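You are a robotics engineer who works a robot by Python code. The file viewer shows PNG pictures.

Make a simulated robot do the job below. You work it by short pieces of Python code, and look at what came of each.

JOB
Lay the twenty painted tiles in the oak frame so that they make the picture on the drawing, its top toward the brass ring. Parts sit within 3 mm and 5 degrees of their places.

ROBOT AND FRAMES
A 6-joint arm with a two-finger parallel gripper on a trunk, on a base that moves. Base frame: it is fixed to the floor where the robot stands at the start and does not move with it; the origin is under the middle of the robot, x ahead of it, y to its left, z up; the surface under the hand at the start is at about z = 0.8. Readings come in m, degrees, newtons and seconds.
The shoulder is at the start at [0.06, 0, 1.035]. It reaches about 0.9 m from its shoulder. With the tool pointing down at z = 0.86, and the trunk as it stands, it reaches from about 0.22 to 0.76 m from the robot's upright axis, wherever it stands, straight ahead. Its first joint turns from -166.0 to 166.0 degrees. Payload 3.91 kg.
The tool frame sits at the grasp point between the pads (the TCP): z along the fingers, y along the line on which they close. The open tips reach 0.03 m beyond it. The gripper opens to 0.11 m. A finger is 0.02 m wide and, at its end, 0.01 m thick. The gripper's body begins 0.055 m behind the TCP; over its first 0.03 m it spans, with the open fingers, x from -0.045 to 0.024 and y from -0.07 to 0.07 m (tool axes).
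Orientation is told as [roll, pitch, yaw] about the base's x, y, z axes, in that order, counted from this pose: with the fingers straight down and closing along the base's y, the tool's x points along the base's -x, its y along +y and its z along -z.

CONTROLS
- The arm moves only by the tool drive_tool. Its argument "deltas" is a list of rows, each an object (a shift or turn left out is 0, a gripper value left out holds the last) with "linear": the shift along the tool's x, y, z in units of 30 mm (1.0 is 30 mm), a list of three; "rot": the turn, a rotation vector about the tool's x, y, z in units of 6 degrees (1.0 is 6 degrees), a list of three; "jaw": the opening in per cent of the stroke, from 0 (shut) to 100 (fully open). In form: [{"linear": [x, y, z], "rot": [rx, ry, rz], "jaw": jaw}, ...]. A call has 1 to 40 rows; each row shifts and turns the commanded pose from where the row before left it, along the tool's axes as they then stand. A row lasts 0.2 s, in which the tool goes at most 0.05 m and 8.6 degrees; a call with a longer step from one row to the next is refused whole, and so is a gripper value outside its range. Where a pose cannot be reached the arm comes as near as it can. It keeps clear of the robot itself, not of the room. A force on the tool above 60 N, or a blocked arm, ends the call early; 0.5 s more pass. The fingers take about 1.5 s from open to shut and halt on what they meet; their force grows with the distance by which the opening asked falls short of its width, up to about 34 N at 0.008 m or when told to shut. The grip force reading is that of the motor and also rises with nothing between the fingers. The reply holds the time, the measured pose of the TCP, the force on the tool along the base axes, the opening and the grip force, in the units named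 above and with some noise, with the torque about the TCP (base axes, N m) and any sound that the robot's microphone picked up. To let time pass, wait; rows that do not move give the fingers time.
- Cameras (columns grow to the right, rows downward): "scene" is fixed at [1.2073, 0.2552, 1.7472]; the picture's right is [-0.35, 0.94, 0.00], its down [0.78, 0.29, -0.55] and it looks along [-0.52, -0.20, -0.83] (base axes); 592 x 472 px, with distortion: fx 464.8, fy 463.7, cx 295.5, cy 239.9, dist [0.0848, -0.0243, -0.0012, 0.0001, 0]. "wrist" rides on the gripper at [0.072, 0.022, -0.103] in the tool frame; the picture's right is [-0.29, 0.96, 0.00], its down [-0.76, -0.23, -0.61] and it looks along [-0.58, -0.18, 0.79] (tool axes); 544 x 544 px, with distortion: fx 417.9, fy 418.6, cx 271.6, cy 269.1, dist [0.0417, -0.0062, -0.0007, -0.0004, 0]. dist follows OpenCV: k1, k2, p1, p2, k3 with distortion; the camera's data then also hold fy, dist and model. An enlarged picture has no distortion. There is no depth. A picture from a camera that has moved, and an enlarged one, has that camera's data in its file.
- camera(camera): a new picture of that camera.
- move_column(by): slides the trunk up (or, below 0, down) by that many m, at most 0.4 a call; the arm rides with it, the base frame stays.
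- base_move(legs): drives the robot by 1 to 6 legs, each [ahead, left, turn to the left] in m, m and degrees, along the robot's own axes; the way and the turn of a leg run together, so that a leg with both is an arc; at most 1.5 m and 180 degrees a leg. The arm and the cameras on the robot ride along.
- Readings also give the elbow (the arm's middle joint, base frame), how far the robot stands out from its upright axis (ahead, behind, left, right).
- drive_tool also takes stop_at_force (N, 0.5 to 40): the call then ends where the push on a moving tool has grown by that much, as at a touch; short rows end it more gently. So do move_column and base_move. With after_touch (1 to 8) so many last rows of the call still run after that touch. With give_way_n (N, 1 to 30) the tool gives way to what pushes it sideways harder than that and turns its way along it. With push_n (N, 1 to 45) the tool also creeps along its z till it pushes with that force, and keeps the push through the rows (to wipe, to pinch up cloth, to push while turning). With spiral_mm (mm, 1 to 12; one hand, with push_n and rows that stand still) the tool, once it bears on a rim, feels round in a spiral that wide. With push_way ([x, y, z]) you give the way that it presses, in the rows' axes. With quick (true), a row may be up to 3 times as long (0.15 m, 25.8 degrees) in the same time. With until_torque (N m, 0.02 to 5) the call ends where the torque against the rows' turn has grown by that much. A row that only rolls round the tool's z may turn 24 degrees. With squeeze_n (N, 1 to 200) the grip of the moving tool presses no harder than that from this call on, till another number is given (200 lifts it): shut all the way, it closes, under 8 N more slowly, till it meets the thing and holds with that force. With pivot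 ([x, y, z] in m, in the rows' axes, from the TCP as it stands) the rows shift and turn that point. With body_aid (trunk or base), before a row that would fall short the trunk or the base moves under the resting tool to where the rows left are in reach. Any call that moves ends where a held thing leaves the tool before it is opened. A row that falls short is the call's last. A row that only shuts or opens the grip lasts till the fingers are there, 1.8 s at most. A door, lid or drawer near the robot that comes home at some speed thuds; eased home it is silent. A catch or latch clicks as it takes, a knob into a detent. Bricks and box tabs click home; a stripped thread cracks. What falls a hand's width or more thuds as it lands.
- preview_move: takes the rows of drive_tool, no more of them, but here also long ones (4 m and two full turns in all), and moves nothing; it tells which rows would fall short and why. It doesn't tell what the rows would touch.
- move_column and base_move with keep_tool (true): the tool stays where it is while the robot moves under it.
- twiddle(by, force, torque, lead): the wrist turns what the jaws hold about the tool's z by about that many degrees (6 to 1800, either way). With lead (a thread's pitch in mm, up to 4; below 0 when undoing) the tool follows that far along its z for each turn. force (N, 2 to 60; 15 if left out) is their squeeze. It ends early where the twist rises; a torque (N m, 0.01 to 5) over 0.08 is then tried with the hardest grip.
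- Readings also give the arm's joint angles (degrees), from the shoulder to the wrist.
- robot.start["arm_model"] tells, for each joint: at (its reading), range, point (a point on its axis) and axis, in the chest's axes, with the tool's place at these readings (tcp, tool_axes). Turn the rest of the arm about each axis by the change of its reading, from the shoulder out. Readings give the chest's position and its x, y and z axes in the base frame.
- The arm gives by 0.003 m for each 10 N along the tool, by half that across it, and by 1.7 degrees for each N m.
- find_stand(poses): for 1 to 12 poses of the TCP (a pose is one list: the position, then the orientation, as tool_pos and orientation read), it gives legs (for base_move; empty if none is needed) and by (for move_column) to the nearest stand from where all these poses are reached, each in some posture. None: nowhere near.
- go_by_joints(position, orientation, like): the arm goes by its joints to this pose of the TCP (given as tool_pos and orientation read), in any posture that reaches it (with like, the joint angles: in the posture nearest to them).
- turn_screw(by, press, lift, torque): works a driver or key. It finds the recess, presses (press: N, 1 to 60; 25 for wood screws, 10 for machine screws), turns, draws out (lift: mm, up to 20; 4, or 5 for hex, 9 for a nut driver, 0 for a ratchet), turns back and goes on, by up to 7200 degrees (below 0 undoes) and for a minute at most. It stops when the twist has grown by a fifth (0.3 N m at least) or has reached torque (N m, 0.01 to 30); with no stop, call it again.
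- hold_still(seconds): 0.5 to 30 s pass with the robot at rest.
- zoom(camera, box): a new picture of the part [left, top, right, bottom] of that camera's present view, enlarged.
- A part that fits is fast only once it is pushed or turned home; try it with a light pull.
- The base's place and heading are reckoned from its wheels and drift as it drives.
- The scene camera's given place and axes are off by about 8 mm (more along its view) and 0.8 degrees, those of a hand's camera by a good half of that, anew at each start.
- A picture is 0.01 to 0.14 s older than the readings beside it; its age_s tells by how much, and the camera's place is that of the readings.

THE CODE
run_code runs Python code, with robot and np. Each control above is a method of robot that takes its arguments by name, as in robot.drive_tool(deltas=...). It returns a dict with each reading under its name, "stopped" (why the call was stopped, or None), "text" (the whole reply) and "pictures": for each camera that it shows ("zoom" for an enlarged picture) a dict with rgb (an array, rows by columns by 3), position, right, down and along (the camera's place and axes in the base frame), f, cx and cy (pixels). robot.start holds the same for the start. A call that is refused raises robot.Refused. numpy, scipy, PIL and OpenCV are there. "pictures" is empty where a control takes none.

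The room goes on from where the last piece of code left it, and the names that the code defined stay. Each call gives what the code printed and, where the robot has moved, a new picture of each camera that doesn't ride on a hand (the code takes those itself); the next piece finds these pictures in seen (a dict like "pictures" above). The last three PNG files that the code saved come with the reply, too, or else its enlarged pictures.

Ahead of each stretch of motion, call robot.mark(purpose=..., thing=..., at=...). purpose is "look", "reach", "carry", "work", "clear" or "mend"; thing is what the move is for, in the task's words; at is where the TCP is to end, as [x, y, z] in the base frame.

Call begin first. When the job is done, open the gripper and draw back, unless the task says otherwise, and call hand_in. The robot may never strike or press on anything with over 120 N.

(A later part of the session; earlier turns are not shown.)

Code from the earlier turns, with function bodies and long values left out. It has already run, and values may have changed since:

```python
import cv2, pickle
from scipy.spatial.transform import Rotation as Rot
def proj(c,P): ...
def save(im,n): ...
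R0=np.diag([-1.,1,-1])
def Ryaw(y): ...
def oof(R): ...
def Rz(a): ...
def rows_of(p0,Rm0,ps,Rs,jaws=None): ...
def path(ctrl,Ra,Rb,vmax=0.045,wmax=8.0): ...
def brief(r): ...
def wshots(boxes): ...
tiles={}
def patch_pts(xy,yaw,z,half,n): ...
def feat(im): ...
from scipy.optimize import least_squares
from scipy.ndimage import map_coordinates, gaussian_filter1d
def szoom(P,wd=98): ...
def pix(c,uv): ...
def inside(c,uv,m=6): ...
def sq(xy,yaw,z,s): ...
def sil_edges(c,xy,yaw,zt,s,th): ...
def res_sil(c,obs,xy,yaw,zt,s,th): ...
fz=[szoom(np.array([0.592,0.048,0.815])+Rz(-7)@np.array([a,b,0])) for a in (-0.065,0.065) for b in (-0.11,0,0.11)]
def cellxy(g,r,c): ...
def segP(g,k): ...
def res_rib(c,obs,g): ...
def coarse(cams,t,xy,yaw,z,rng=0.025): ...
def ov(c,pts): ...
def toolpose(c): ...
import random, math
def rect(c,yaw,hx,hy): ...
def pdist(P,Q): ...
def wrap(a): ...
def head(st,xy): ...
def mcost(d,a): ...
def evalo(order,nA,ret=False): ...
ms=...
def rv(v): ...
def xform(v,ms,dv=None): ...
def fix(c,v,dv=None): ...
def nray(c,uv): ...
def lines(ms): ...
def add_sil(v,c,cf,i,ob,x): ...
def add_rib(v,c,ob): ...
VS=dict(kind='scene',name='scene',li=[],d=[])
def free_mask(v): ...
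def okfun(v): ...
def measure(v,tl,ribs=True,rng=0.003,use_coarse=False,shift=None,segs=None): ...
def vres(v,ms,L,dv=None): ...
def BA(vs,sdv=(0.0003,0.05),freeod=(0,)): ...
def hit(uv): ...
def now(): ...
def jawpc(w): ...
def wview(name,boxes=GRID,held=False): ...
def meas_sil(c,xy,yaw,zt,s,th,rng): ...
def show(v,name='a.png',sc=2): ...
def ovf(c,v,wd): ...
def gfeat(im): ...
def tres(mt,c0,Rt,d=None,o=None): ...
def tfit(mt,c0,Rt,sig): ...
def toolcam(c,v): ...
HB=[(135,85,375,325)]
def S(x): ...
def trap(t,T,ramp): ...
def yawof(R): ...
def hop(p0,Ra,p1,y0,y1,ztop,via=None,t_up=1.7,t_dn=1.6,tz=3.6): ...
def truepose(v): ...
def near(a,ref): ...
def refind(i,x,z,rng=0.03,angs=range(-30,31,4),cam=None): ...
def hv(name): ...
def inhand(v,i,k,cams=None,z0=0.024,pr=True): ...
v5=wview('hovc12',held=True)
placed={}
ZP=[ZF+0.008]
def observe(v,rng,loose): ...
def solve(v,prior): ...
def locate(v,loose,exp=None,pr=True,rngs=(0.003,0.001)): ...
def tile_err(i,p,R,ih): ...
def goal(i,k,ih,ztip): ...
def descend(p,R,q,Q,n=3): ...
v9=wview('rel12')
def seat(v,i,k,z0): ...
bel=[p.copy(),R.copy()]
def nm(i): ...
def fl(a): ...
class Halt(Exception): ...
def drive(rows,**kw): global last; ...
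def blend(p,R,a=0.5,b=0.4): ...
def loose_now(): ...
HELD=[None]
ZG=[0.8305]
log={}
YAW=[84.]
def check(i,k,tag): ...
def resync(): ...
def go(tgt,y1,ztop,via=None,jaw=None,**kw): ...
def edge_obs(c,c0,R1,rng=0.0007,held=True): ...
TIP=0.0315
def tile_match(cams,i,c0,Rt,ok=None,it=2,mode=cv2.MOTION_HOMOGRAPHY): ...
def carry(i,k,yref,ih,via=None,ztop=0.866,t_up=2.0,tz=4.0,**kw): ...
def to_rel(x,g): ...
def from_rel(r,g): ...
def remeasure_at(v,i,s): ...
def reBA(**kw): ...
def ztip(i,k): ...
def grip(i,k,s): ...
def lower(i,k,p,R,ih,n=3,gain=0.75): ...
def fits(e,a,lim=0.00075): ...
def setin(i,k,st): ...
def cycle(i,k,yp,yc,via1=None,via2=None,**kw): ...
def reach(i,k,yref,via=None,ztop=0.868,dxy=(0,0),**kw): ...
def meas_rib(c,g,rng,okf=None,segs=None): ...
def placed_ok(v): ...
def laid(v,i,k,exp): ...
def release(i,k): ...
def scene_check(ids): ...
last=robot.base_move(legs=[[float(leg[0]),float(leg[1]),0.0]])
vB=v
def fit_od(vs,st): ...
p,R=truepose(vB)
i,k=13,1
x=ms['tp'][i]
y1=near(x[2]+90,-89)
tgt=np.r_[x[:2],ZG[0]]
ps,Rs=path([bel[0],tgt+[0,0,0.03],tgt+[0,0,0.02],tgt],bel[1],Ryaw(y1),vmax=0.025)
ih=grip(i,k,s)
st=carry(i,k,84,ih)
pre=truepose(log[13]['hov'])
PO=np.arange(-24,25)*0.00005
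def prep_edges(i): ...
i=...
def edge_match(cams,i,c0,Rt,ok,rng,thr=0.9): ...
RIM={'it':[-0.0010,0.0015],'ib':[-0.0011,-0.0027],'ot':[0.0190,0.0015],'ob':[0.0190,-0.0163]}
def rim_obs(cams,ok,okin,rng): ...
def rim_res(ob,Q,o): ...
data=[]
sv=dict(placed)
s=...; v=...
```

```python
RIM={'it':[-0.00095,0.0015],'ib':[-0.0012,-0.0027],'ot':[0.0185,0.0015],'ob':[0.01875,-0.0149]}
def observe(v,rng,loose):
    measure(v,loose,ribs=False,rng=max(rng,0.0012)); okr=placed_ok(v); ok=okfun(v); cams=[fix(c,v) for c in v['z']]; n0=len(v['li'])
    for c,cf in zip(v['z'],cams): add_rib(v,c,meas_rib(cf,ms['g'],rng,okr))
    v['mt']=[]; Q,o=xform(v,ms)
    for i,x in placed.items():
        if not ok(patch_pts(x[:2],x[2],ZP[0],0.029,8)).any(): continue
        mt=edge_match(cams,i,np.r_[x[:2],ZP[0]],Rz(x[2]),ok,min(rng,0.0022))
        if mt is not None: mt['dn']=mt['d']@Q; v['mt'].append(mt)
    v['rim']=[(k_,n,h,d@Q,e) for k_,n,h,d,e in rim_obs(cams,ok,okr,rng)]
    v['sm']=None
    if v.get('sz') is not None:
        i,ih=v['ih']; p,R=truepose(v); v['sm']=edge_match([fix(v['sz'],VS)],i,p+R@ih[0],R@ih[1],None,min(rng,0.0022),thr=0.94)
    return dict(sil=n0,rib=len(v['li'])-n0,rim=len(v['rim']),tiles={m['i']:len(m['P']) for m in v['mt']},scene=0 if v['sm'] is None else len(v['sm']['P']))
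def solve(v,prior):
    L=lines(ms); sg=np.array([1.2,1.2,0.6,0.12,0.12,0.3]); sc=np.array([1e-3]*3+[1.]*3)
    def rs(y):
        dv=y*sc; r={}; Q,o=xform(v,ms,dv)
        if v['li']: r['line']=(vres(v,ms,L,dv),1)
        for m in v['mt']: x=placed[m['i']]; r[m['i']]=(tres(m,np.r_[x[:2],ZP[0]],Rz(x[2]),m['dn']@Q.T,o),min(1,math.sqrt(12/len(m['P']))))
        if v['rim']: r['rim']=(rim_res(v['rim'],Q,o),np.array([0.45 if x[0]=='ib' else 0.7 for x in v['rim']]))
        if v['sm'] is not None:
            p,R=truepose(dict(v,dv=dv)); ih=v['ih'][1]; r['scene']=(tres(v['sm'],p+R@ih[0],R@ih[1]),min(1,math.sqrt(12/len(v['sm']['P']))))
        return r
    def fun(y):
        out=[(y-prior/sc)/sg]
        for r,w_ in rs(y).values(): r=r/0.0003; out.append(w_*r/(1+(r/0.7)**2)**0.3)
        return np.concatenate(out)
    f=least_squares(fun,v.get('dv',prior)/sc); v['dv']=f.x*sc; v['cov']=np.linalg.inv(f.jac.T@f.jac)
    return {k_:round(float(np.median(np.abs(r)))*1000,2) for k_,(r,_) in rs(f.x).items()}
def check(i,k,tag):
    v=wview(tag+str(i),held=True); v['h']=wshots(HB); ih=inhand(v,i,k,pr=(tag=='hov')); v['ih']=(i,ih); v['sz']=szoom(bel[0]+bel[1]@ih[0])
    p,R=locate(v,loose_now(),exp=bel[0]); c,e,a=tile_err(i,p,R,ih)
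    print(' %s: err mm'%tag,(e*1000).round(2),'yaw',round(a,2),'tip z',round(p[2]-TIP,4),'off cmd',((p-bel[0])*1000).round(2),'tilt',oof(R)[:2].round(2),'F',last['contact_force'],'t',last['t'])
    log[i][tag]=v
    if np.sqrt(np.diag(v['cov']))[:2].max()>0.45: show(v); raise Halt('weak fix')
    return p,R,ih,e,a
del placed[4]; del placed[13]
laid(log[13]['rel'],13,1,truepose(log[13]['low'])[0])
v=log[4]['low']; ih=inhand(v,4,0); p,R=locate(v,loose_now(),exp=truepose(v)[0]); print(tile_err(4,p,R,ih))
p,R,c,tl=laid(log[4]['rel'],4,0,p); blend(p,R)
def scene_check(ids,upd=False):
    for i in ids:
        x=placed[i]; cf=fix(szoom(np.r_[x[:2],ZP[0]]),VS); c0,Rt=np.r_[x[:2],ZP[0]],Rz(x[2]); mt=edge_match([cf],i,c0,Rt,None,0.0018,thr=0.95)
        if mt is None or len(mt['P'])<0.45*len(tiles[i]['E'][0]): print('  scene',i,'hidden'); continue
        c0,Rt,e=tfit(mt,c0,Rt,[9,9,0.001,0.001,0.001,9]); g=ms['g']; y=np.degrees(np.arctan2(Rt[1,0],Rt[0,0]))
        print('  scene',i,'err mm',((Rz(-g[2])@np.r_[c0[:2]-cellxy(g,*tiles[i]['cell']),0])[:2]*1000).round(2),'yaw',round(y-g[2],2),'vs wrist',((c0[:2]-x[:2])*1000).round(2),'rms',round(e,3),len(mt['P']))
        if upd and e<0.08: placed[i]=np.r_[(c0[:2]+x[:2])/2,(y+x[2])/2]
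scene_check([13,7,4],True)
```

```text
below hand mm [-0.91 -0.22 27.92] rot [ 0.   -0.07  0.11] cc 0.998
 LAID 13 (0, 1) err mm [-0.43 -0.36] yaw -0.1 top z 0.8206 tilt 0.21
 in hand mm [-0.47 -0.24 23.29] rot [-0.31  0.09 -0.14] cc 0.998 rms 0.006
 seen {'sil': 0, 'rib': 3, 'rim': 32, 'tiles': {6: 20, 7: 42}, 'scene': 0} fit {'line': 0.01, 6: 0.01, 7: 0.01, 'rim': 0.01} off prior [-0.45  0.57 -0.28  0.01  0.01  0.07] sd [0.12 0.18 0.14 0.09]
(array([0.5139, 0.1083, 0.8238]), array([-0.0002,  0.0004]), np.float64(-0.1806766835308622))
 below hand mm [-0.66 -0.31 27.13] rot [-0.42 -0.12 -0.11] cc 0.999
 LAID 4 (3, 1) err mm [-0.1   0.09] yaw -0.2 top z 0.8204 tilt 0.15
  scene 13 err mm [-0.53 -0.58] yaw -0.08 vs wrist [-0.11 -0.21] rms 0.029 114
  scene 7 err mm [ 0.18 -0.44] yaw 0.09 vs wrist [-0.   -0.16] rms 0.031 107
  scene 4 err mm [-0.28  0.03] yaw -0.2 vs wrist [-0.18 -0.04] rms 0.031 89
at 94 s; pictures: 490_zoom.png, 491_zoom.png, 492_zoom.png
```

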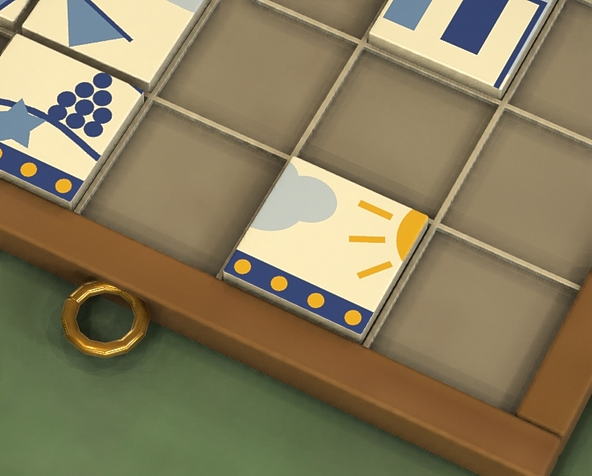

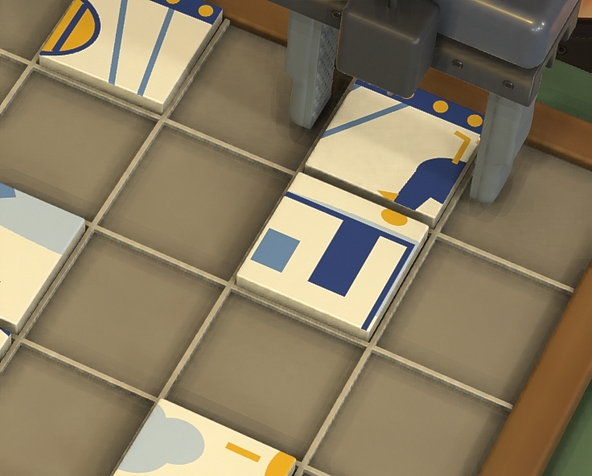

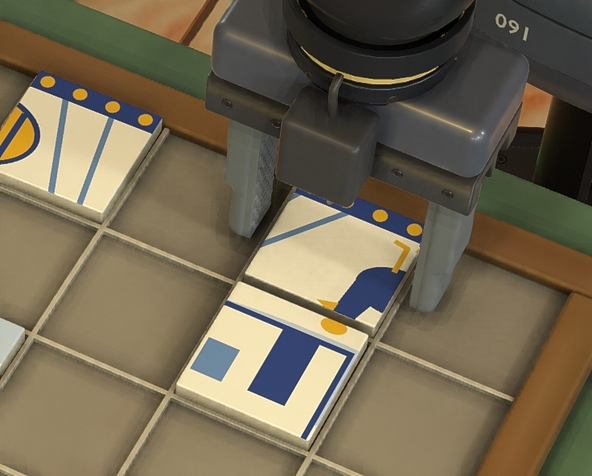

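```python
v=cycle(1,1,-42,84); show(v,'a.png')
v=cycle(2,0,107,-6); show(v,'b.png')
scene_check([1],True)
```

```text
tile 1 rows 16 t 97.7 pos-cmd [-1.3  4.1  0.6] ori [0.0, 0.0, -41.2] -41.5 F [-0.2, -0.1, -0.3] q [-27.2, 75.5, 0.0, 30.0, 0.0, 74.4, 61.4]
 in hand mm [-0.75 -2.29 22.7 ] rot [-0.03  0.08  0.12] cc 0.998 rms 0.01
 in hand mm [-0.11 -0.22 22.8 ] rot [-0.23 -0.01 -0.06] cc 0.998 rms 0.008
 in hand mm [-0.2  -0.25 22.93] rot [-0.16 -0.21 -0.1 ] cc 0.998 rms 0.009
 seen {'sil': 0, 'rib': 24, 'rim': 17, 'tiles': {13: 67}, 'scene': 62} fit {'line': 0.02, 13: 0.11, 'rim': 0.11, 'scene': 0.12} off prior [-0.79 -0.46 -0.23 -0.01 -0.04  0.01] sd [0.11 0.11 0.15 0.08]
 hov: err mm [ 0.15 -0.53] yaw 0.02 tip z 0.8249 off cmd [-0.02 -0.69 -0.24] tilt [-0.18 -0.17] F [0.3, 0.1, -0.1] t 103.3
 seen {'sil': 0, 'rib': 18, 'rim': 15, 'tiles': {13: 64}, 'scene': 61} fit {'line': 0.02, 13: 0.1, 'rim': 0.1, 'scene': 0.07} off prior [-0.01  0.26 -0.26 -0.01 -0.01 -0.09] sd [0.1  0.11 0.14 0.08]
 low: err mm [0.47 0.79] yaw -0.05 tip z 0.8178 off cmd [ 0.47  0.17 -0.15] tilt [-0.18 -0.12] F [-0.4, 0.4, -0.7] t 104.4
 seen {'sil': 0, 'rib': 18, 'rim': 16, 'tiles': {13: 63}, 'scene': 61} fit {'line': 0.02, 13: 0.1, 'rim': 0.04, 'scene': 0.08} off prior [ 0.03  0.48 -0.13 -0.01 -0.01 -0.08] sd [0.1  0.11 0.14 0.08]
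 low: err mm [0.26 0.72] yaw -0.03 tip z 0.818 off cmd [0.58 0.62 0.1 ] tilt [-0.19 -0.13] F [0.4, -0.4, -0.3] t 104.7
 below hand mm [-0.88  0.08 28.44] rot [-0.09  0.02 -0.15] cc 0.999
 LAID 1 (0, 0) err mm [-0.55  0.51] yaw 0.1 top z 0.8207 tilt 0.11
tile 2 rows 11 t 107.9 pos-cmd [-1.5  3.7  0.2] ori [0.1, -0.2, 107.2] 107.1 F [0.1, 0.1, -0.3] q [-12.0, 73.9, 0.0, 33.4, 0.1, 72.7, -102.2]
 in hand mm [ 0.8   0.99 22.78] rot [-0.07  0.07 -0.1 ] cc 0.998 rms 0.004
 in hand mm [ 0.05 -0.2  23.19] rot [-0.11 -0.21  0.04] cc 0.997 rms 0.006
 in hand mm [ 0.11 -0.19 23.12] rot [-0.01 -0.07  0.  ] cc 0.997 rms 0.005
 seen {'sil': 12, 'rib': 36, 'rim': 8, 'tiles': {12: 14, 5: 32, 6: 78}, 'scene': 66} fit {'line': 0.03, 12: 0.05, 5: 0.0, 6: 0.01, 'rim': 0.05, 'scene': 0.15} off prior [-0.78  0.02 -0.29 -0.03  0.03  0.03] sd [0.08 0.08 0.11 0.04]
 hov: err mm [-0.07 -0.59] yaw 0.13 tip z 0.825 off cmd [-0.01 -0.59 -0.53] tilt [-0.02  0.15] F [0.6, 0.0, -0.7] t 114.1
 seen {'sil': 5, 'rib': 31, 'rim': 6, 'tiles': {12: 3, 5: 22, 6: 77}, 'scene': 66} fit {'line': 0.04, 12: 0.01, 5: 0.07, 6: 0.05, 'rim': 0.08, 'scene': 0.06} off prior [-0.74  0.23 -0.56 -0.02  0.05  0.11] sd [0.08 0.08 0.12 0.05]
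 low: err mm [0.21 0.27] yaw 0.18 tip z 0.8154 off cmd [ 0.23 -0.21 -0.68] tilt [0.   0.03] F [-0.4, -0.4, -0.1] t 115.1
 below hand mm [ 0.57 -0.22 27.07] rot [ 0.64 -0.03  0.03] cc 0.998
 LAID 2 (2, 3) err mm [0.2  0.14] yaw 0.14 top z 0.8203 tilt 0.68
  scene 1 err mm [-0.53  0.36] yaw 0.08 vs wrist [ 0.01 -0.15] rms 0.03 140
at 116 s; pictures: scene, a.png, b.png
```

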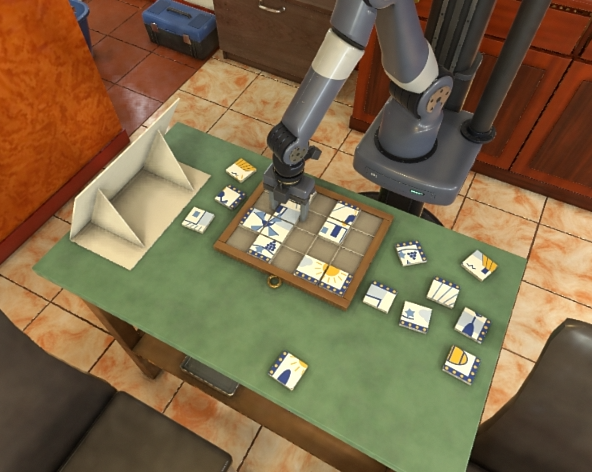

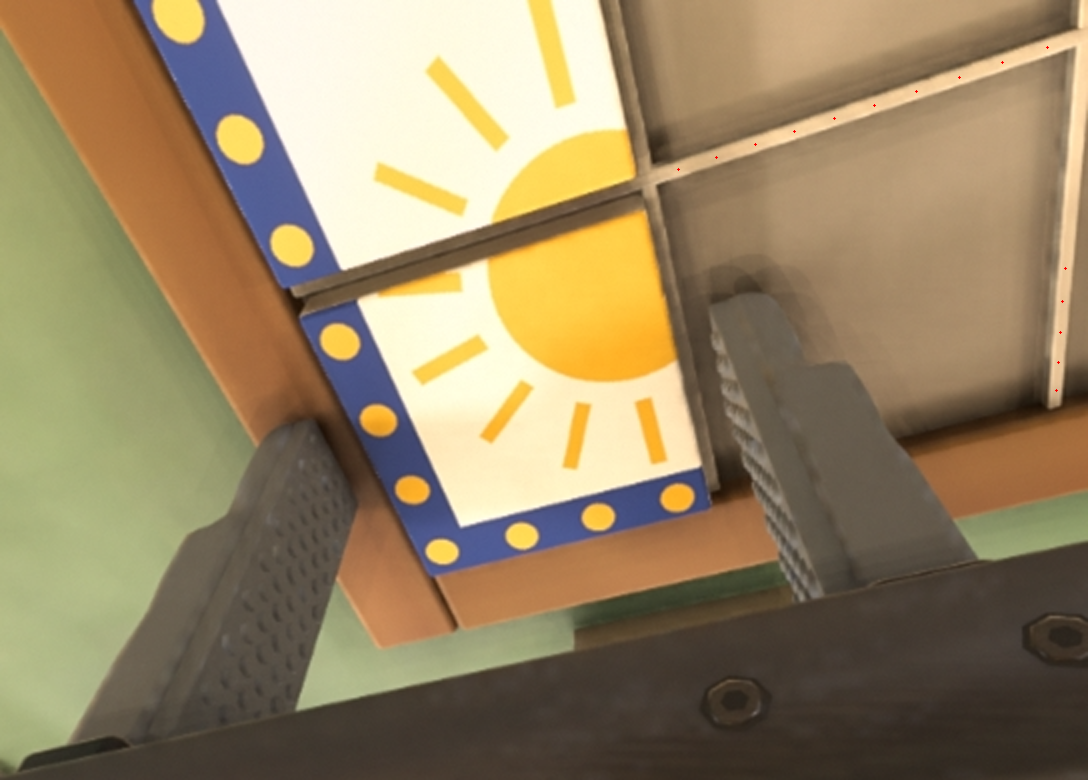

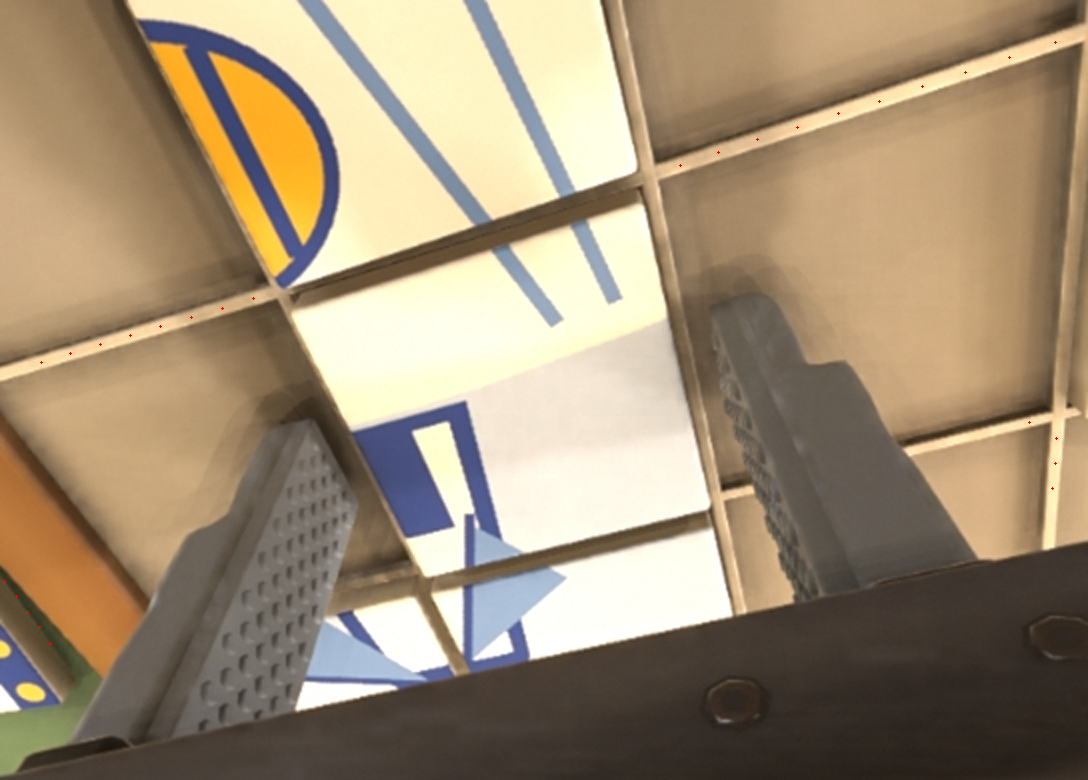

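```python
def setin(i,k,st):
    p,R,ih,e,a=st; p,R,ih,e,a=lower(i,k,p,R,ih,gain=0.65,n=2 if ztip(i,k)>ZP[0] else 3)
    for _ in range(2):
        if fits(e,a) and p[2]-TIP<ztip(i,k)+0.0015: break
        p,R,ih,e,a=lower(i,k,p,R,ih,n=1,gain=0.8)
    if not fits(e,a): raise Halt('not aligned')
    return release(i,k)
v=cycle(19,1,-57,84); show(v,'a.png')
scene_check([2],True)
v=cycle(10,1,77,84); show(v,'b.png')
scene_check([19],True)
```

```text
tile 19 rows 13 t 118.8 pos-cmd [-0.6  1.9  1.5] ori [-0.2, 0.0, -56.6] -56.5 F [-0.5, 1.0, -0.7] q [-26.4, 35.3, 0.0, 117.2, 0.0, 27.7, 75.9]
 in hand mm [-1.99 -0.95 24.81] rot [-0.18  0.04 -0.15] cc 0.998 rms 0.007
 in hand mm [ 0.18 -0.07 22.64] rot [0.04 0.03 0.04] cc 0.997 rms 0.011
 in hand mm [ 0.14 -0.06 22.57] rot [-0.01  0.05  0.06] cc 0.997 rms 0.007
 seen {'sil': 0, 'rib': 0, 'rim': 9, 'tiles': {12: 86, 5: 18, 8: 28}, 'scene': 113} fit {12: 0.05, 5: 0.05, 8: 0.05, 'rim': 0.04, 'scene': 0.01} off prior [-0.43 -0.17 -0.43  0.01  0.04  0.01] sd [0.12 0.11 0.13 0.09]
 hov: err mm [-0.06  0.33] yaw -0.29 tip z 0.8241 off cmd [-0.03  0.13 -0.85] tilt [ 0.01 -0.42] F [-0.4, 0.4, 0.3] t 125.4
 seen {'sil': 0, 'rib': 0, 'rim': 8, 'tiles': {12: 86, 5: 16, 8: 29}, 'scene': 113} fit {12: 0.1, 5: 0.06, 8: 0.04, 'rim': 0.03, 'scene': 0.05} off prior [ 0.01 -0.43 -0.24  0.   -0.   -0.08] sd [0.12 0.11 0.14 0.09]
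 low: err mm [ 0.55 -0.27] yaw 0.17 tip z 0.8218 off cmd [ 0.49 -0.4  -0.73] tilt [ 0.03 -0.39] F [0.2, 1.1, -0.7] t 126.0
 below hand mm [-0.    0.45 31.95] rot [0.18 0.29 0.2 ] cc 0.998
 LAID 19 (0, 4) err mm [-0.54 -0.02] yaw 0.14 top z 0.8208 tilt 0.12
Traceback (most recent call last):
  File "code51", line 9, in <module>
    v=cycle(19,1,-57,84); show(v,'a.png')
                          ~~~~^^^^^^^^^^^
  File "code20", line 25, in show
    for q in proj(v['full'],v['full']['position']+np.array(v['d'])): cv2.circle(im,(int(q[0]*sc+sc/2),int(q[1]*sc+sc/2)),1,(255,0,0),-1)
                            ~~~~~~~~~~~~~~~~~~~~~^~~~~~~~~~~~~~~~~
ValueError: operands could not be broadcast together with shapes (3,) (0,)
at 127 s; pictures: scene, 625_zoom.png, 626_zoom.png, 627_zoom.png
```

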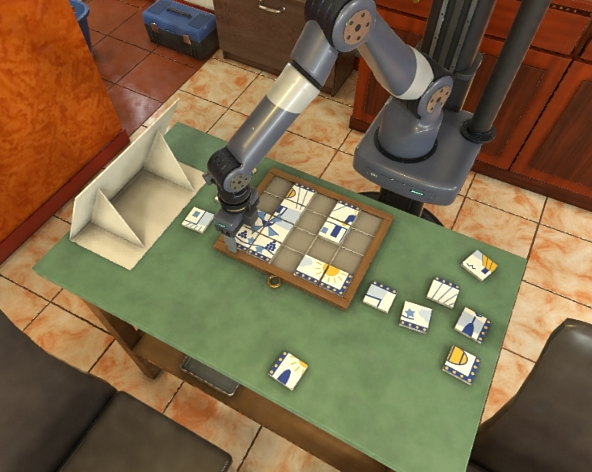

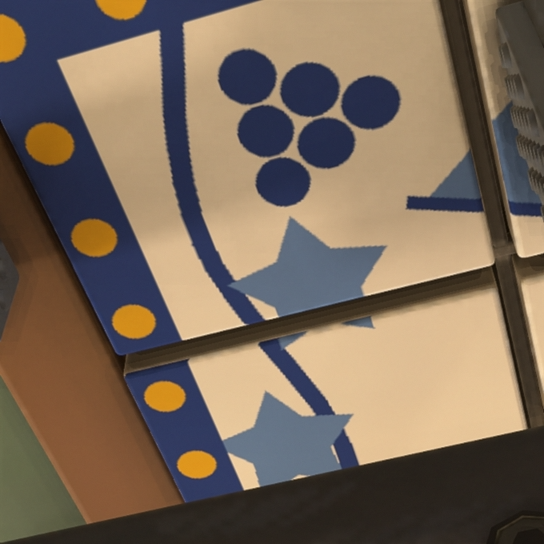

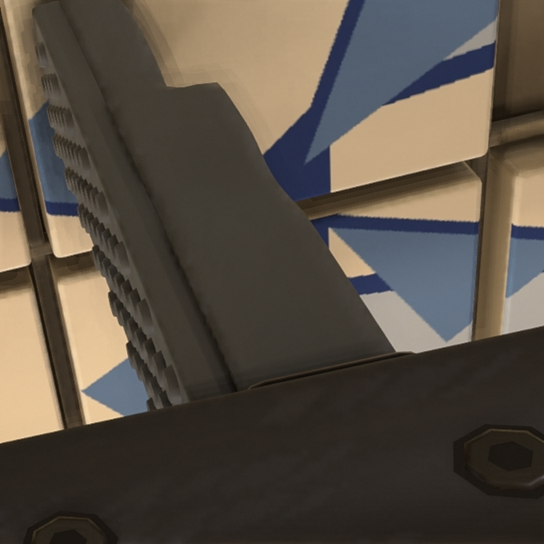

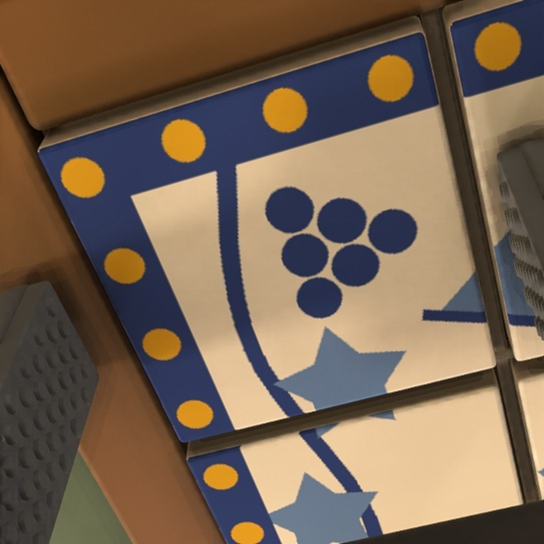

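```python
def show(v,name='a.png',sc=1): save(v['full']['rgb'][:390],name)
def blend(p,R,a=0.5,b=0.1):
    b=min(b,0.1)
    if p is not None: bel[0]=bel[0]+a*(p-bel[0])
    bel[1]=Rot.from_rotvec(b*Rot.from_matrix(R@bel[1].T).as_rotvec()).as_matrix()@bel[1]
scene_check([2],True)
v=cycle(10,1,77,84); show(v,'a.png')
scene_check([19],True)
v=cycle(18,1,84,84); show(v,'b.png')
scene_check([10],True)
```

```text
scene 2 err mm [0.   0.16] yaw 0.18 vs wrist [-0.19  0.04] rms 0.026 79
tile 10 rows 9 t 129.1 pos-cmd [-1.2  3.   0.4] ori [-0.2, -0.1, 76.9] 76.8 F [0.8, -0.7, 1.3] q [43.4, 49.7, 0.0, 85.0, 0.4, 45.3, -127.7]
 in hand mm [-0.22 -0.35 22.9 ] rot [-0.26  0.17  0.01] cc 0.997 rms 0.016
 in hand mm [ 0.45 -0.25 23.02] rot [-0.07 -0.06  0.02] cc 0.996 rms 0.018
 in hand mm [ 0.45 -0.25 23.06] rot [ 0.02 -0.1   0.06] cc 0.997 rms 0.023
 seen {'sil': 0, 'rib': 7, 'rim': 9, 'tiles': {7: 56, 4: 52}, 'scene': 58} fit {'line': 0.03, 7: 0.04, 4: 0.11, 'rim': 0.31, 'scene': 0.17} off prior [-0.55  0.79  0.68  0.02  0.06  0.1 ] sd [0.14 0.11 0.17 0.1 ]
 hov: err mm [0.26 1.42] yaw -0.12 tip z 0.8263 off cmd [0.32 1.24 0.98] tilt [-0.16 -0.41] F [-0.4, 0.8, 0.1] t 133.5
 seen {'sil': 0, 'rib': 6, 'rim': 14, 'tiles': {7: 47, 4: 46}, 'scene': 68} fit {'line': 0.03, 7: 0.05, 4: 0.11, 'rim': 0.19, 'scene': 0.13} off prior [-1.11  1.    0.41 -0.01  0.04  0.11] sd [0.12 0.11 0.14 0.1 ]
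 low: err mm [-0.71  0.54] yaw -0.03 tip z 0.8174 off cmd [-0.47  1.36  0.64] tilt [-0.12 -0.31] F [0.0, -0.3, -0.2] t 134.6
 below hand mm [ 0.39 -1.01 27.91] rot [-0.16 -0.05 -0.01] cc 0.997
 LAID 10 (3, 0) err mm [0.64 0.34] yaw -0.09 top z 0.8203 tilt 0.36
  scene 19 err mm [-0.66  0.03] yaw 0.09 vs wrist [-0.12  0.06] rms 0.032 171
tile 18 rows 11 t 138.4 pos-cmd [-0.6  1.8  0.8] ori [0.0, 0.2, 84.6] 84.4 F [0.2, 0.3, -0.2] q [-35.0, 44.1, 0.0, 97.1, -0.1, 38.7, -56.6]
 in hand mm [ 0.64  0.07 22.89] rot [-0.03 -0.01  0.16] cc 0.997 rms 0.045
 in hand mm [ 0.88 -0.28 24.43] rot [ 0.33 -0.73  0.08] cc 0.993 rms 0.045
Traceback (most recent call last):
  File "code52", line 10, in <module>
    v=cycle(18,1,84,84); show(v,'b.png')
  File "code42", line 27, in cycle
    ih=grip(i,k,s); st=carry(i,k,yc,ih,via=via2); return setin(i,k,st)
  File "code42", line 10, in grip
    if ih is None or ih[0][2]>0.0242: raise Halt('shallow')
                                      ^^^^^^^^^^^^^^^^^^^^^
Halt: shallow
at 140 s; pictures: scene, a.png
```

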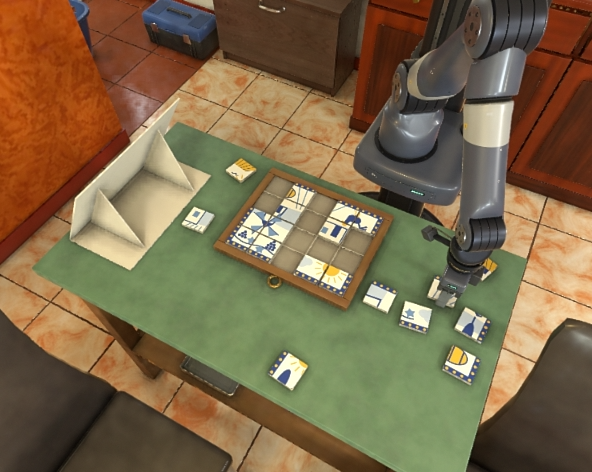

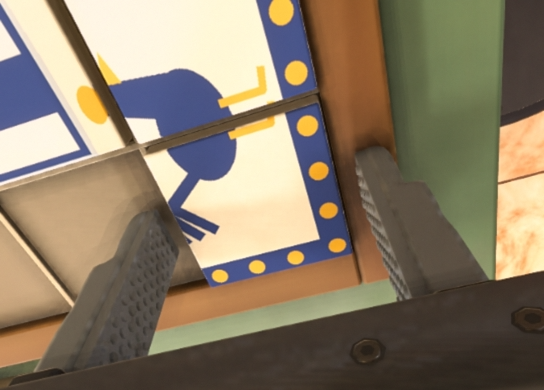

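```python
brief(last)
def inhand2(v,i,k,z0=0.023,pr=True,held=True):
    "painted edges, with the outline as a second cue"
    c=toolcam(v['h'][0],v); Rt=R0.T@Rz(-90*k); c1,R1=np.array([0,-0.0002,z0]),Rt
    s=inhand(v,i,k,pr=False); c1,R1=s
    for rng in (0.0012,0.0006):
        mt=edge_match([c],i,c1,R1,None,rng,thr=0.93); c1,R1,e=tfit(mt,c1,R1,[9,9,3,.3,.3,5])
    eo=edge_obs(c,c1,R1,rng=0.001)
    if pr: print(' in hand(2) mm',(c1*1000).round(2),'rot',np.degrees(Rot.from_matrix(R1@Rt.T).as_rotvec()).round(2),len(mt['P']),'rms',round(e,3),[(nme,float(np.median([e[2]*1000 for e in eo if e[0]==nme]).round(2))) for nme in ('far','nearb','left','right')])
    return c1,R1
a=hv('g'); inhand(a,18,1); ih=inhand2(a,18,1); inhand2(log[18]['at'],18,1); inhand2(log[10]['hov'],10,1); inhand2(log[2]['hov'],2,0)
save(np.hstack([log[18]['at']['h'][0]['rgb'],a['h'][0]['rgb']]),'a.png')
```

```text
{'t': 139.8, 'tool_pos': [0.6319, 0.3838, 0.8366], 'orientation': [-0.4, 0.2, 84.7], 'contact_force': [-0.3, -0.3, -1.7], 'width': 0.0569, 'gripper_force': 34.3, 'joint angles': [-35.2, 43.2, 0.0, 97.2, -0.4, 39.2, -56.2], 'stopped': None}
 in hand mm [ 0.9  -0.28 24.39] rot [ 0.35 -0.71  0.09] cc 0.993 rms 0.052
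 in hand(2) mm [ 1.01 -0.24 24.14] rot [ 0.12 -0.55 -0.  ] 140 rms 0.024 [('far', -0.58), ('nearb', 0.42), ('left', -0.16), ('right', -0.04)]
 in hand(2) mm [ 0.44  0.05 23.22] rot [ 0.02 -0.19  0.11] 140 rms 0.022 [('far', -0.52), ('nearb', 0.3), ('left', -0.3), ('right', -0.1)]
 in hand(2) mm [ 0.56 -0.22 22.87] rot [-0.04  0.17  0.11] 118 rms 0.023 [('far', -0.48), ('nearb', 0.2), ('left', -0.28), ('right', 0.14)]
 in hand(2) mm [ 0.15 -0.17 23.05] rot [ 0.17  0.14 -0.  ] 79 rms 0.022 [('far', -0.48), ('nearb', 0.26), ('left', -0.32), ('right', 0.08)]
at 140 s; pictures: a.png
```

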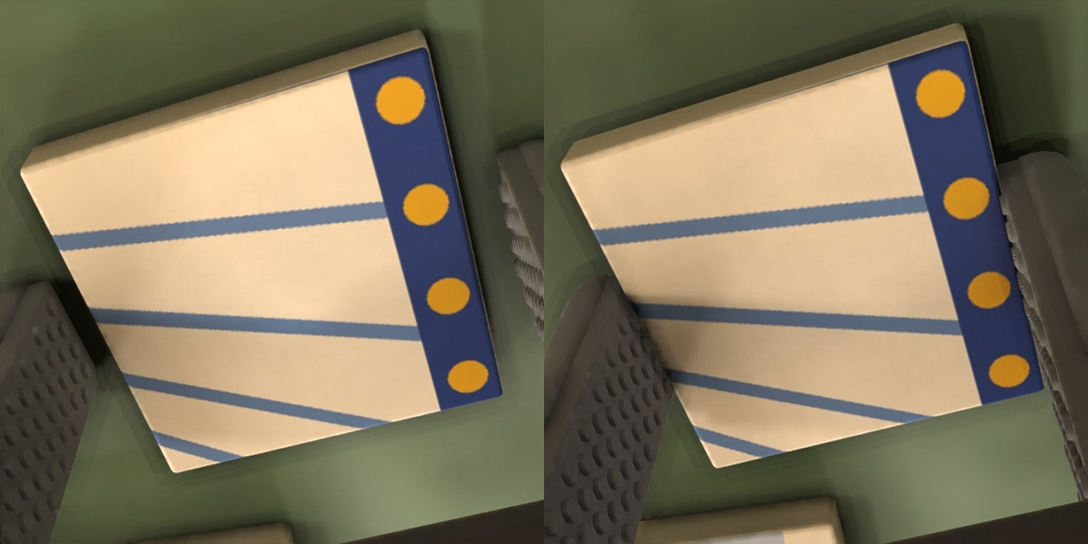

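```python
inhand1=inhand
def inhand(v,i,k,cams=None,z0=0.024,pr=True):
    s=inhand1(v,i,k,pr=False)
    if s is None: return None
    c=toolcam(v['h'][0],v); Rt=R0.T@Rz(-90*k); c1,R1=s
    for rng in (0.001,0.0005):
        mt=edge_match([c],i,c1,R1,None,rng,thr=0.93); c1,R1,e=tfit(mt,c1,R1,[9,9,3,.3,.3,5])
    if pr: print(' in hand mm',(c1*1000).round(2),'rot',np.degrees(Rot.from_matrix(R1@Rt.T).as_rotvec()).round(2),len(mt['P']),'rms',round(e,3))
    return c1,R1
st=carry(18,1,84,ih); v=setin(18,1,st); show(v,'a.png')
scene_check([10],True)
```

```text
in hand mm [ 1.19 -0.23 23.8 ] rot [ 0.04 -0.24 -0.  ] 140 rms 0.022
 seen {'sil': 0, 'rib': 11, 'rim': 5, 'tiles': {6: 59, 7: 6, 4: 20, 2: 29}, 'scene': 77} fit {'line': 0.03, 6: 0.16, 7: 0.04, 4: 0.09, 2: 0.04, 'rim': 0.29, 'scene': 0.06} off prior [-0.65  0.08 -0.28 -0.06  0.03 -0.03] sd [0.1  0.1  0.11 0.07]
 hov: err mm [-0.46  0.02] yaw -0.04 tip z 0.8257 off cmd [-0.36  0.23 -0.71] tilt [ 0.18 -0.04] F [0.1, 0.0, -0.8] t 143.6
 seen {'sil': 0, 'rib': 9, 'rim': 4, 'tiles': {6: 59, 4: 24, 2: 28}, 'scene': 82} fit {'line': 0.09, 6: 0.14, 4: 0.05, 2: 0.04, 'rim': 0.35, 'scene': 0.1} off prior [-0.6  -0.17 -0.17 -0.05  0.08 -0.04] sd [0.1  0.09 0.1  0.08]
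 low: err mm [-0.22 -0.01] yaw -0.09 tip z 0.8179 off cmd [-0.41  0.23 -0.57] tilt [ 0.12 -0.02] F [-0.5, -0.1, -1.0] t 144.7
 below hand mm [ 1.12 -0.37 28.11] rot [-0.1   0.16 -0.24] cc 0.997
 LAID 18 (3, 2) err mm [0.63 0.28] yaw 0.22 top z 0.8207 tilt 0.07
  scene 10 err mm [ 0.49 -0.03] yaw -0.17 vs wrist [-0.19 -0.36] rms 0.042 119
at 145 s; pictures: scene, a.png
```

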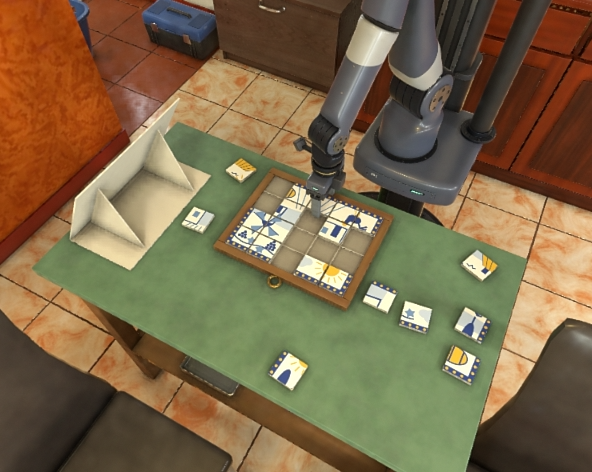

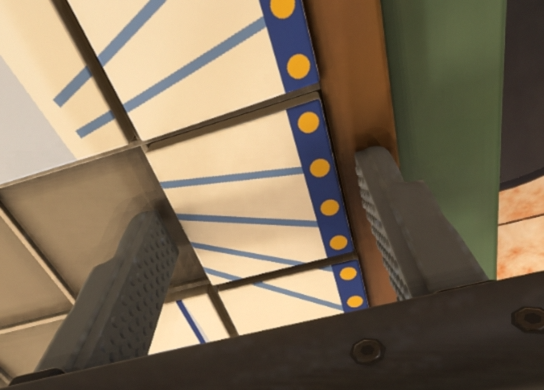

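```python
def grip(i,k,s):
    c=s[0]; dz=c[2]-0.0231; rows=[]
    if dz>0.0006 or abs(c[1])>0.003 or abs(c[0])>0.004: rows.append({'linear':[c[0]/0.03,(c[1]+0.0002)/0.03,max(dz,0)/0.03]})
    drive(rows+[{'jaw':0}]+[{'linear':[0,0,-0.003/0.03]}]*2); HELD[0]=i
    if not 0.055<last['width']<0.0595: raise Halt('width %s'%last['width'])
    ih=inhand(hv('g'),i,k)
    if ih is None or ih[0][2]>0.0246: raise Halt('shallow')
    return ih
v=cycle(14,3,81,-96); show(v,'a.png')
scene_check([18],True)
v=cycle(9,1,-93,84); show(v,'b.png')
scene_check([14],True)
```

```text
tile 14 rows 16 t 149.3 pos-cmd [-0.7  1.7  1.9] ori [0.0, -0.2, 81.1] 80.9 F [-0.7, 0.0, -0.7] q [-33.8, 62.0, 0.0, 58.1, 0.2, 59.7, -54.6]
 in hand mm [ 0.59  0.75 23.86] rot [0.12 0.2  0.24] 157 rms 0.015
 in hand mm [-0.07 -0.19 23.81] rot [ 0.16  0.16 -0.18] 157 rms 0.018
 in hand mm [-0.02 -0.19 23.84] rot [ 0.17  0.17 -0.17] 157 rms 0.018
 seen {'sil': 0, 'rib': 0, 'rim': 10, 'tiles': {6: 87, 2: 7}, 'scene': 109} fit {6: 0.05, 2: 0.0, 'rim': 0.08, 'scene': 0.05} off prior [ 0.05  0.2   0.13  0.01 -0.01  0.05] sd [0.14 0.11 0.17 0.15]
 hov: err mm [ 0.34 -0.05] yaw -0.23 tip z 0.8261 off cmd [ 0.28 -0.08  0.02] tilt [ 0.14 -0.13] F [0.2, -0.3, -1.6] t 157.1
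 seen {'sil': 0, 'rib': 0, 'rim': 15, 'tiles': {6: 73, 2: 8}, 'scene': 105} fit {6: 0.05, 2: 0.0, 'rim': 0.09, 'scene': 0.1} off prior [-0.36 -0.07  0.28  0.02 -0.02 -0.05] sd [0.13 0.11 0.14 0.15]
 low: err mm [-0.01  0.23] yaw -0.22 tip z 0.8173 off cmd [ 0.12  0.18 -0.37] tilt [ 0.22 -0.09] F [-0.3, -0.3, -0.1] t 158.1
 below hand mm [ 0.06 -0.66 27.82] rot [ 0.2  -0.15  0.08] cc 0.998
 LAID 14 (3, 4) err mm [-0.28  0.45] yaw 0.02 top z 0.8207 tilt 0.27
  scene 18 err mm [0.52 0.26] yaw 0.21 vs wrist [-0.11 -0.  ] rms 0.033 140
tile 9 rows 11 t 161.7 pos-cmd [-0.6  0.1  0.6] ori [0.0, 0.3, -92.4] -92.6 F [-0.6, 0.3, 0.3] q [38.8, 60.7, 0.0, 61.2, 0.3, 58.2, 46.5]
 in hand mm [ 0.83  0.85 22.93] rot [-0.04 -0.15  0.04] 97 rms 0.012
 in hand mm [ 0.39 -0.07 23.2 ] rot [-0.05 -0.24  0.  ] 97 rms 0.015
 in hand mm [ 0.43 -0.07 23.2 ] rot [ 0.02 -0.18  0.04] 97 rms 0.013
 seen {'sil': 0, 'rib': 7, 'rim': 0, 'tiles': {5: 22, 6: 9, 7: 31, 13: 5, 4: 19, 2: 26, 18: 86}, 'scene': 44} fit {'line': 0.03, 5: 0.0, 6: 0.09, 7: 0.01, 13: 0.01, 4: 0.03, 2: 0.1, 18: 0.03, 'scene': 0.06} off prior [-0.6   0.22  0.53 -0.02  0.09 -0.01] sd [0.07 0.08 0.08 0.05]
 hov: err mm [-0.45 -0.27] yaw -0.31 tip z 0.8261 off cmd [-0.45 -0.19  0.58] tilt [0.05 0.01] F [-0.7, 0.8, -1.3] t 169.6
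 seen {'sil': 0, 'rib': 7, 'rim': 0, 'tiles': {5: 20, 6: 10, 7: 21, 13: 4, 4: 19, 2: 25, 18: 87}, 'scene': 44} fit {'line': 0.03, 5: 0.01, 6: 0.1, 7: 0.0, 13: 0.04, 4: 0.04, 2: 0.06, 18: 0.05, 'scene': 0.22} off prior [-0.74  0.18  0.19  0.02  0.04 -0.04] sd [0.07 0.08 0.08 0.05]
 low: err mm [0.41 0.13] yaw 0.19 tip z 0.8214 off cmd [ 0.15 -0.05  0.23] tilt [0.08 0.01] F [0.2, 0.2, -0.7] t 170.3
 below hand mm [ 1.17 -0.44 31.76] rot [-0.27  0.03  0.4 ] cc 0.995
 LAID 9 (2, 2) err mm [ 0.22 -0.28] yaw -0.21 top z 0.8208 tilt 0.14
  scene 14 err mm [-0.3   0.43] yaw 0.02 vs wrist [-0.03 -0.02] rms 0.033 157
at 171 s; pictures: scene, a.png, b.png
```

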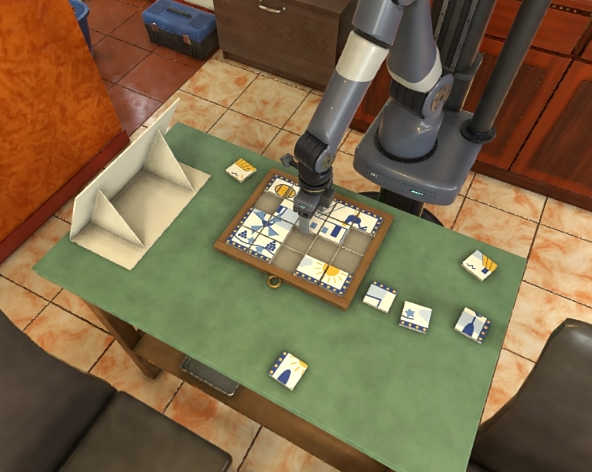

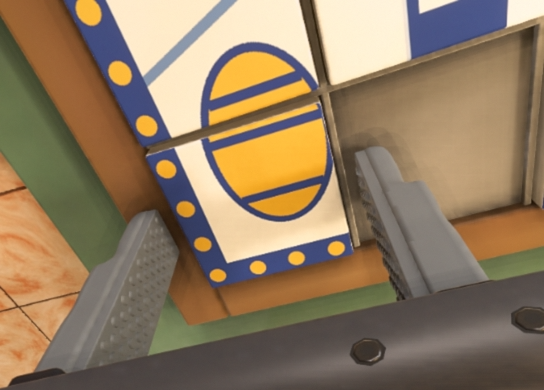

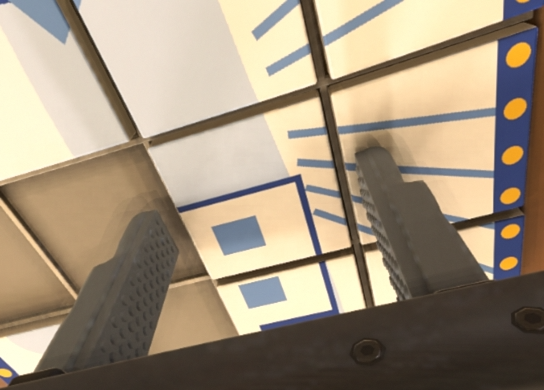

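```python
v=cycle(15,1,92,84); show(v,'a.png')
scene_check([9],True)
v=cycle(3,3,78,-96); show(v,'b.png')
scene_check([15],True)
```

```text
tile 15 rows 13 t 174.2 pos-cmd [-0.6  2.5  0.8] ori [-0.1, -0.1, 91.9] 91.9 F [0.6, 0.8, 0.3] q [-25.7, 49.8, 0.0, 84.6, 0.2, 45.4, -73.3]
 in hand mm [ 0.85  0.31 23.16] rot [ 0.01  0.23 -0.13] 119 rms 0.021
 in hand mm [ 0.32 -0.18 23.52] rot [0.02 0.17 0.  ] 119 rms 0.021
 in hand mm [ 0.32 -0.18 23.53] rot [0.03 0.15 0.  ] 119 rms 0.019
 seen {'sil': 0, 'rib': 4, 'rim': 7, 'tiles': {5: 4, 8: 97, 13: 25}, 'scene': 52} fit {'line': 0.01, 5: 0.0, 8: 0.05, 13: 0.0, 'rim': 0.01, 'scene': 0.06} off prior [-0.23 -0.63  0.19 -0.02  0.02 -0.04] sd [0.09 0.11 0.12 0.07]
 hov: err mm [ 0.75 -1.26] yaw 0.03 tip z 0.8264 off cmd [ 0.66 -1.28  0.58] tilt [0.1  0.12] F [-0.8, -1.1, -0.3] t 178.4
 seen {'sil': 0, 'rib': 4, 'rim': 5, 'tiles': {5: 3, 8: 90, 13: 22}, 'scene': 49} fit {'line': 0.06, 5: 0.07, 8: 0.08, 13: 0.04, 'rim': 0.01, 'scene': 0.07} off prior [-0.64 -0.89  0.47 -0.   -0.02  0.04] sd [0.09 0.11 0.12 0.08]
 low: err mm [0.18 0.07] yaw 0.05 tip z 0.818 off cmd [ 0.48 -0.85  0.84] tilt [-0.26 -0.1 ] F [0.7, -0.2, 0.3] t 179.3
 below hand mm [ 0.05 -0.15 28.84] rot [-0.2   0.05  0.01] cc 0.999
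 LAID 15 (0, 2) err mm [0.41 0.37] yaw 0.04 top z 0.8208 tilt 0.01
  scene 9 err mm [ 0.18 -0.26] yaw -0.2 vs wrist [-0.04  0.02] rms 0.077 81
tile 3 rows 11 t 182.8 pos-cmd [1.4 2.5 1.2] ori [-0.1, -0.1, 78.2] 77.9 F [-0.1, -0.5, -0.5] q [-2.0, 77.1, 0.0, 26.6, 0.1, 76.1, -83.2]
 in hand mm [-0.38  1.22 22.94] rot [0.07 0.05 0.19] 120 rms 0.016
 in hand mm [-0.64 -0.14 23.21] rot [ 0.09 -0.01 -0.04] 119 rms 0.015
 in hand mm [-0.64 -0.14 23.23] rot [ 0.14  0.01 -0.03] 120 rms 0.018
 seen {'sil': 0, 'rib': 0, 'rim': 17, 'tiles': {7: 5, 13: 16, 4: 13, 1: 105, 10: 42}, 'scene': 54} fit {7: 0.0, 13: 0.01, 4: 0.01, 1: 0.04, 10: 0.04, 'rim': 0.05, 'scene': 0.12} off prior [ 0.33  0.34  0.63 -0.02 -0.13 -0.03] sd [0.11 0.09 0.11 0.04]
 hov: err mm [0.24 0.01] yaw 0.17 tip z 0.8265 off cmd [0.17 0.   0.96] tilt [0.16 0.  ] F [-1.5, 0.7, -1.1] t 190.1
 seen {'sil': 0, 'rib': 0, 'rim': 16, 'tiles': {7: 5, 13: 18, 4: 3, 1: 101, 10: 41}, 'scene': 53} fit {7: 0.0, 13: 0.01, 4: 0.0, 1: 0.04, 10: 0.04, 'rim': 0.04, 'scene': 0.09} off prior [ 0.08  0.64 -0.1   0.01 -0.13 -0.06] sd [0.11 0.09 0.1  0.05]
 low: err mm [0.33 0.33] yaw -0.35 tip z 0.821 off cmd [0.46 0.32 0.26] tilt [ 0.06 -0.07] F [-0.1, -0.5, -0.7] t 190.7
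 below hand mm [-0.58  0.11 32.26] rot [ 0.11 -0.24 -0.23] cc 0.999
 LAID 3 (1, 0) err mm [0.33 0.31] yaw -0.17 top z 0.8204 tilt 0.36
  scene 15 err mm [0.43 0.33] yaw 0.05 vs wrist [ 0.01 -0.04] rms 0.028 119
at 191 s; pictures: scene, a.png, b.png
```

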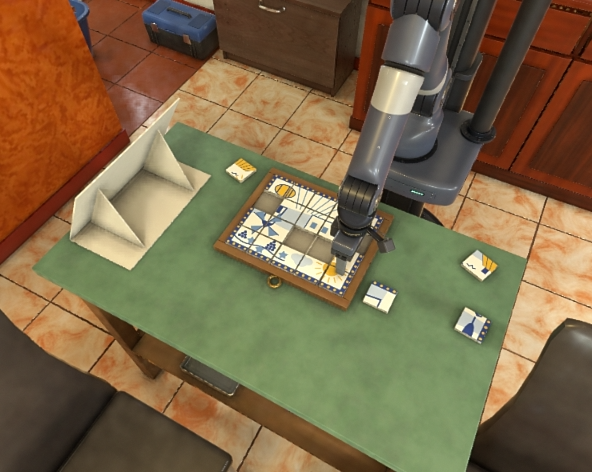

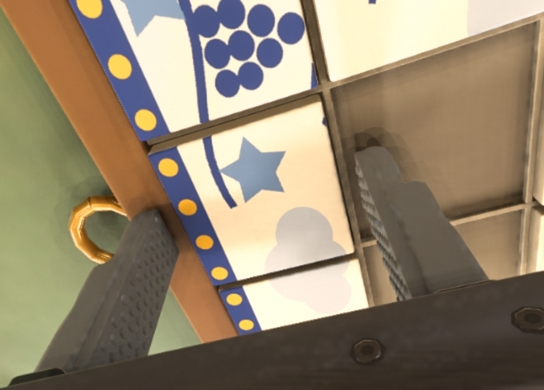

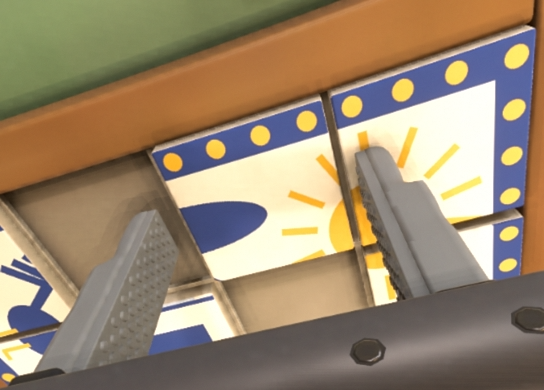

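```python
v=cycle(16,0,-97,-6); show(v,'a.png')
scene_check([3],True)
v=cycle(11,0,-20,-6); show(v,'b.png')
scene_check([16],True)
```

```text
tile 16 rows 8 t 193.3 pos-cmd [-1.5  2.1  0.6] ori [0.1, 0.2, -96.6] -96.7 F [0.4, -0.2, 0.2] q [-16.0, 46.0, 0.0, 93.1, 0.4, 40.7, 105.3]
 in hand mm [-1.7  -0.08 23.11] rot [ 0.04 -0.33 -0.14] 89 rms 0.018
 in hand mm [-0.81 -0.06 29.3 ] rot [-0.14 -0.29 -0.04] 89 rms 0.017
Traceback (most recent call last):
  File "code57", line 2, in <module>
    v=cycle(16,0,-97,-6); show(v,'a.png')
  File "code42", line 27, in cycle
    ih=grip(i,k,s); st=carry(i,k,yc,ih,via=via2); return setin(i,k,st)
  File "code55", line 8, in grip
    if ih is None or ih[0][2]>0.0246: raise Halt('shallow')
                                      ^^^^^^^^^^^^^^^^^^^^^
Halt: shallow
at 195 s; pictures: scene, 895_zoom.png, 896_zoom.png, 898_zoom.png
```

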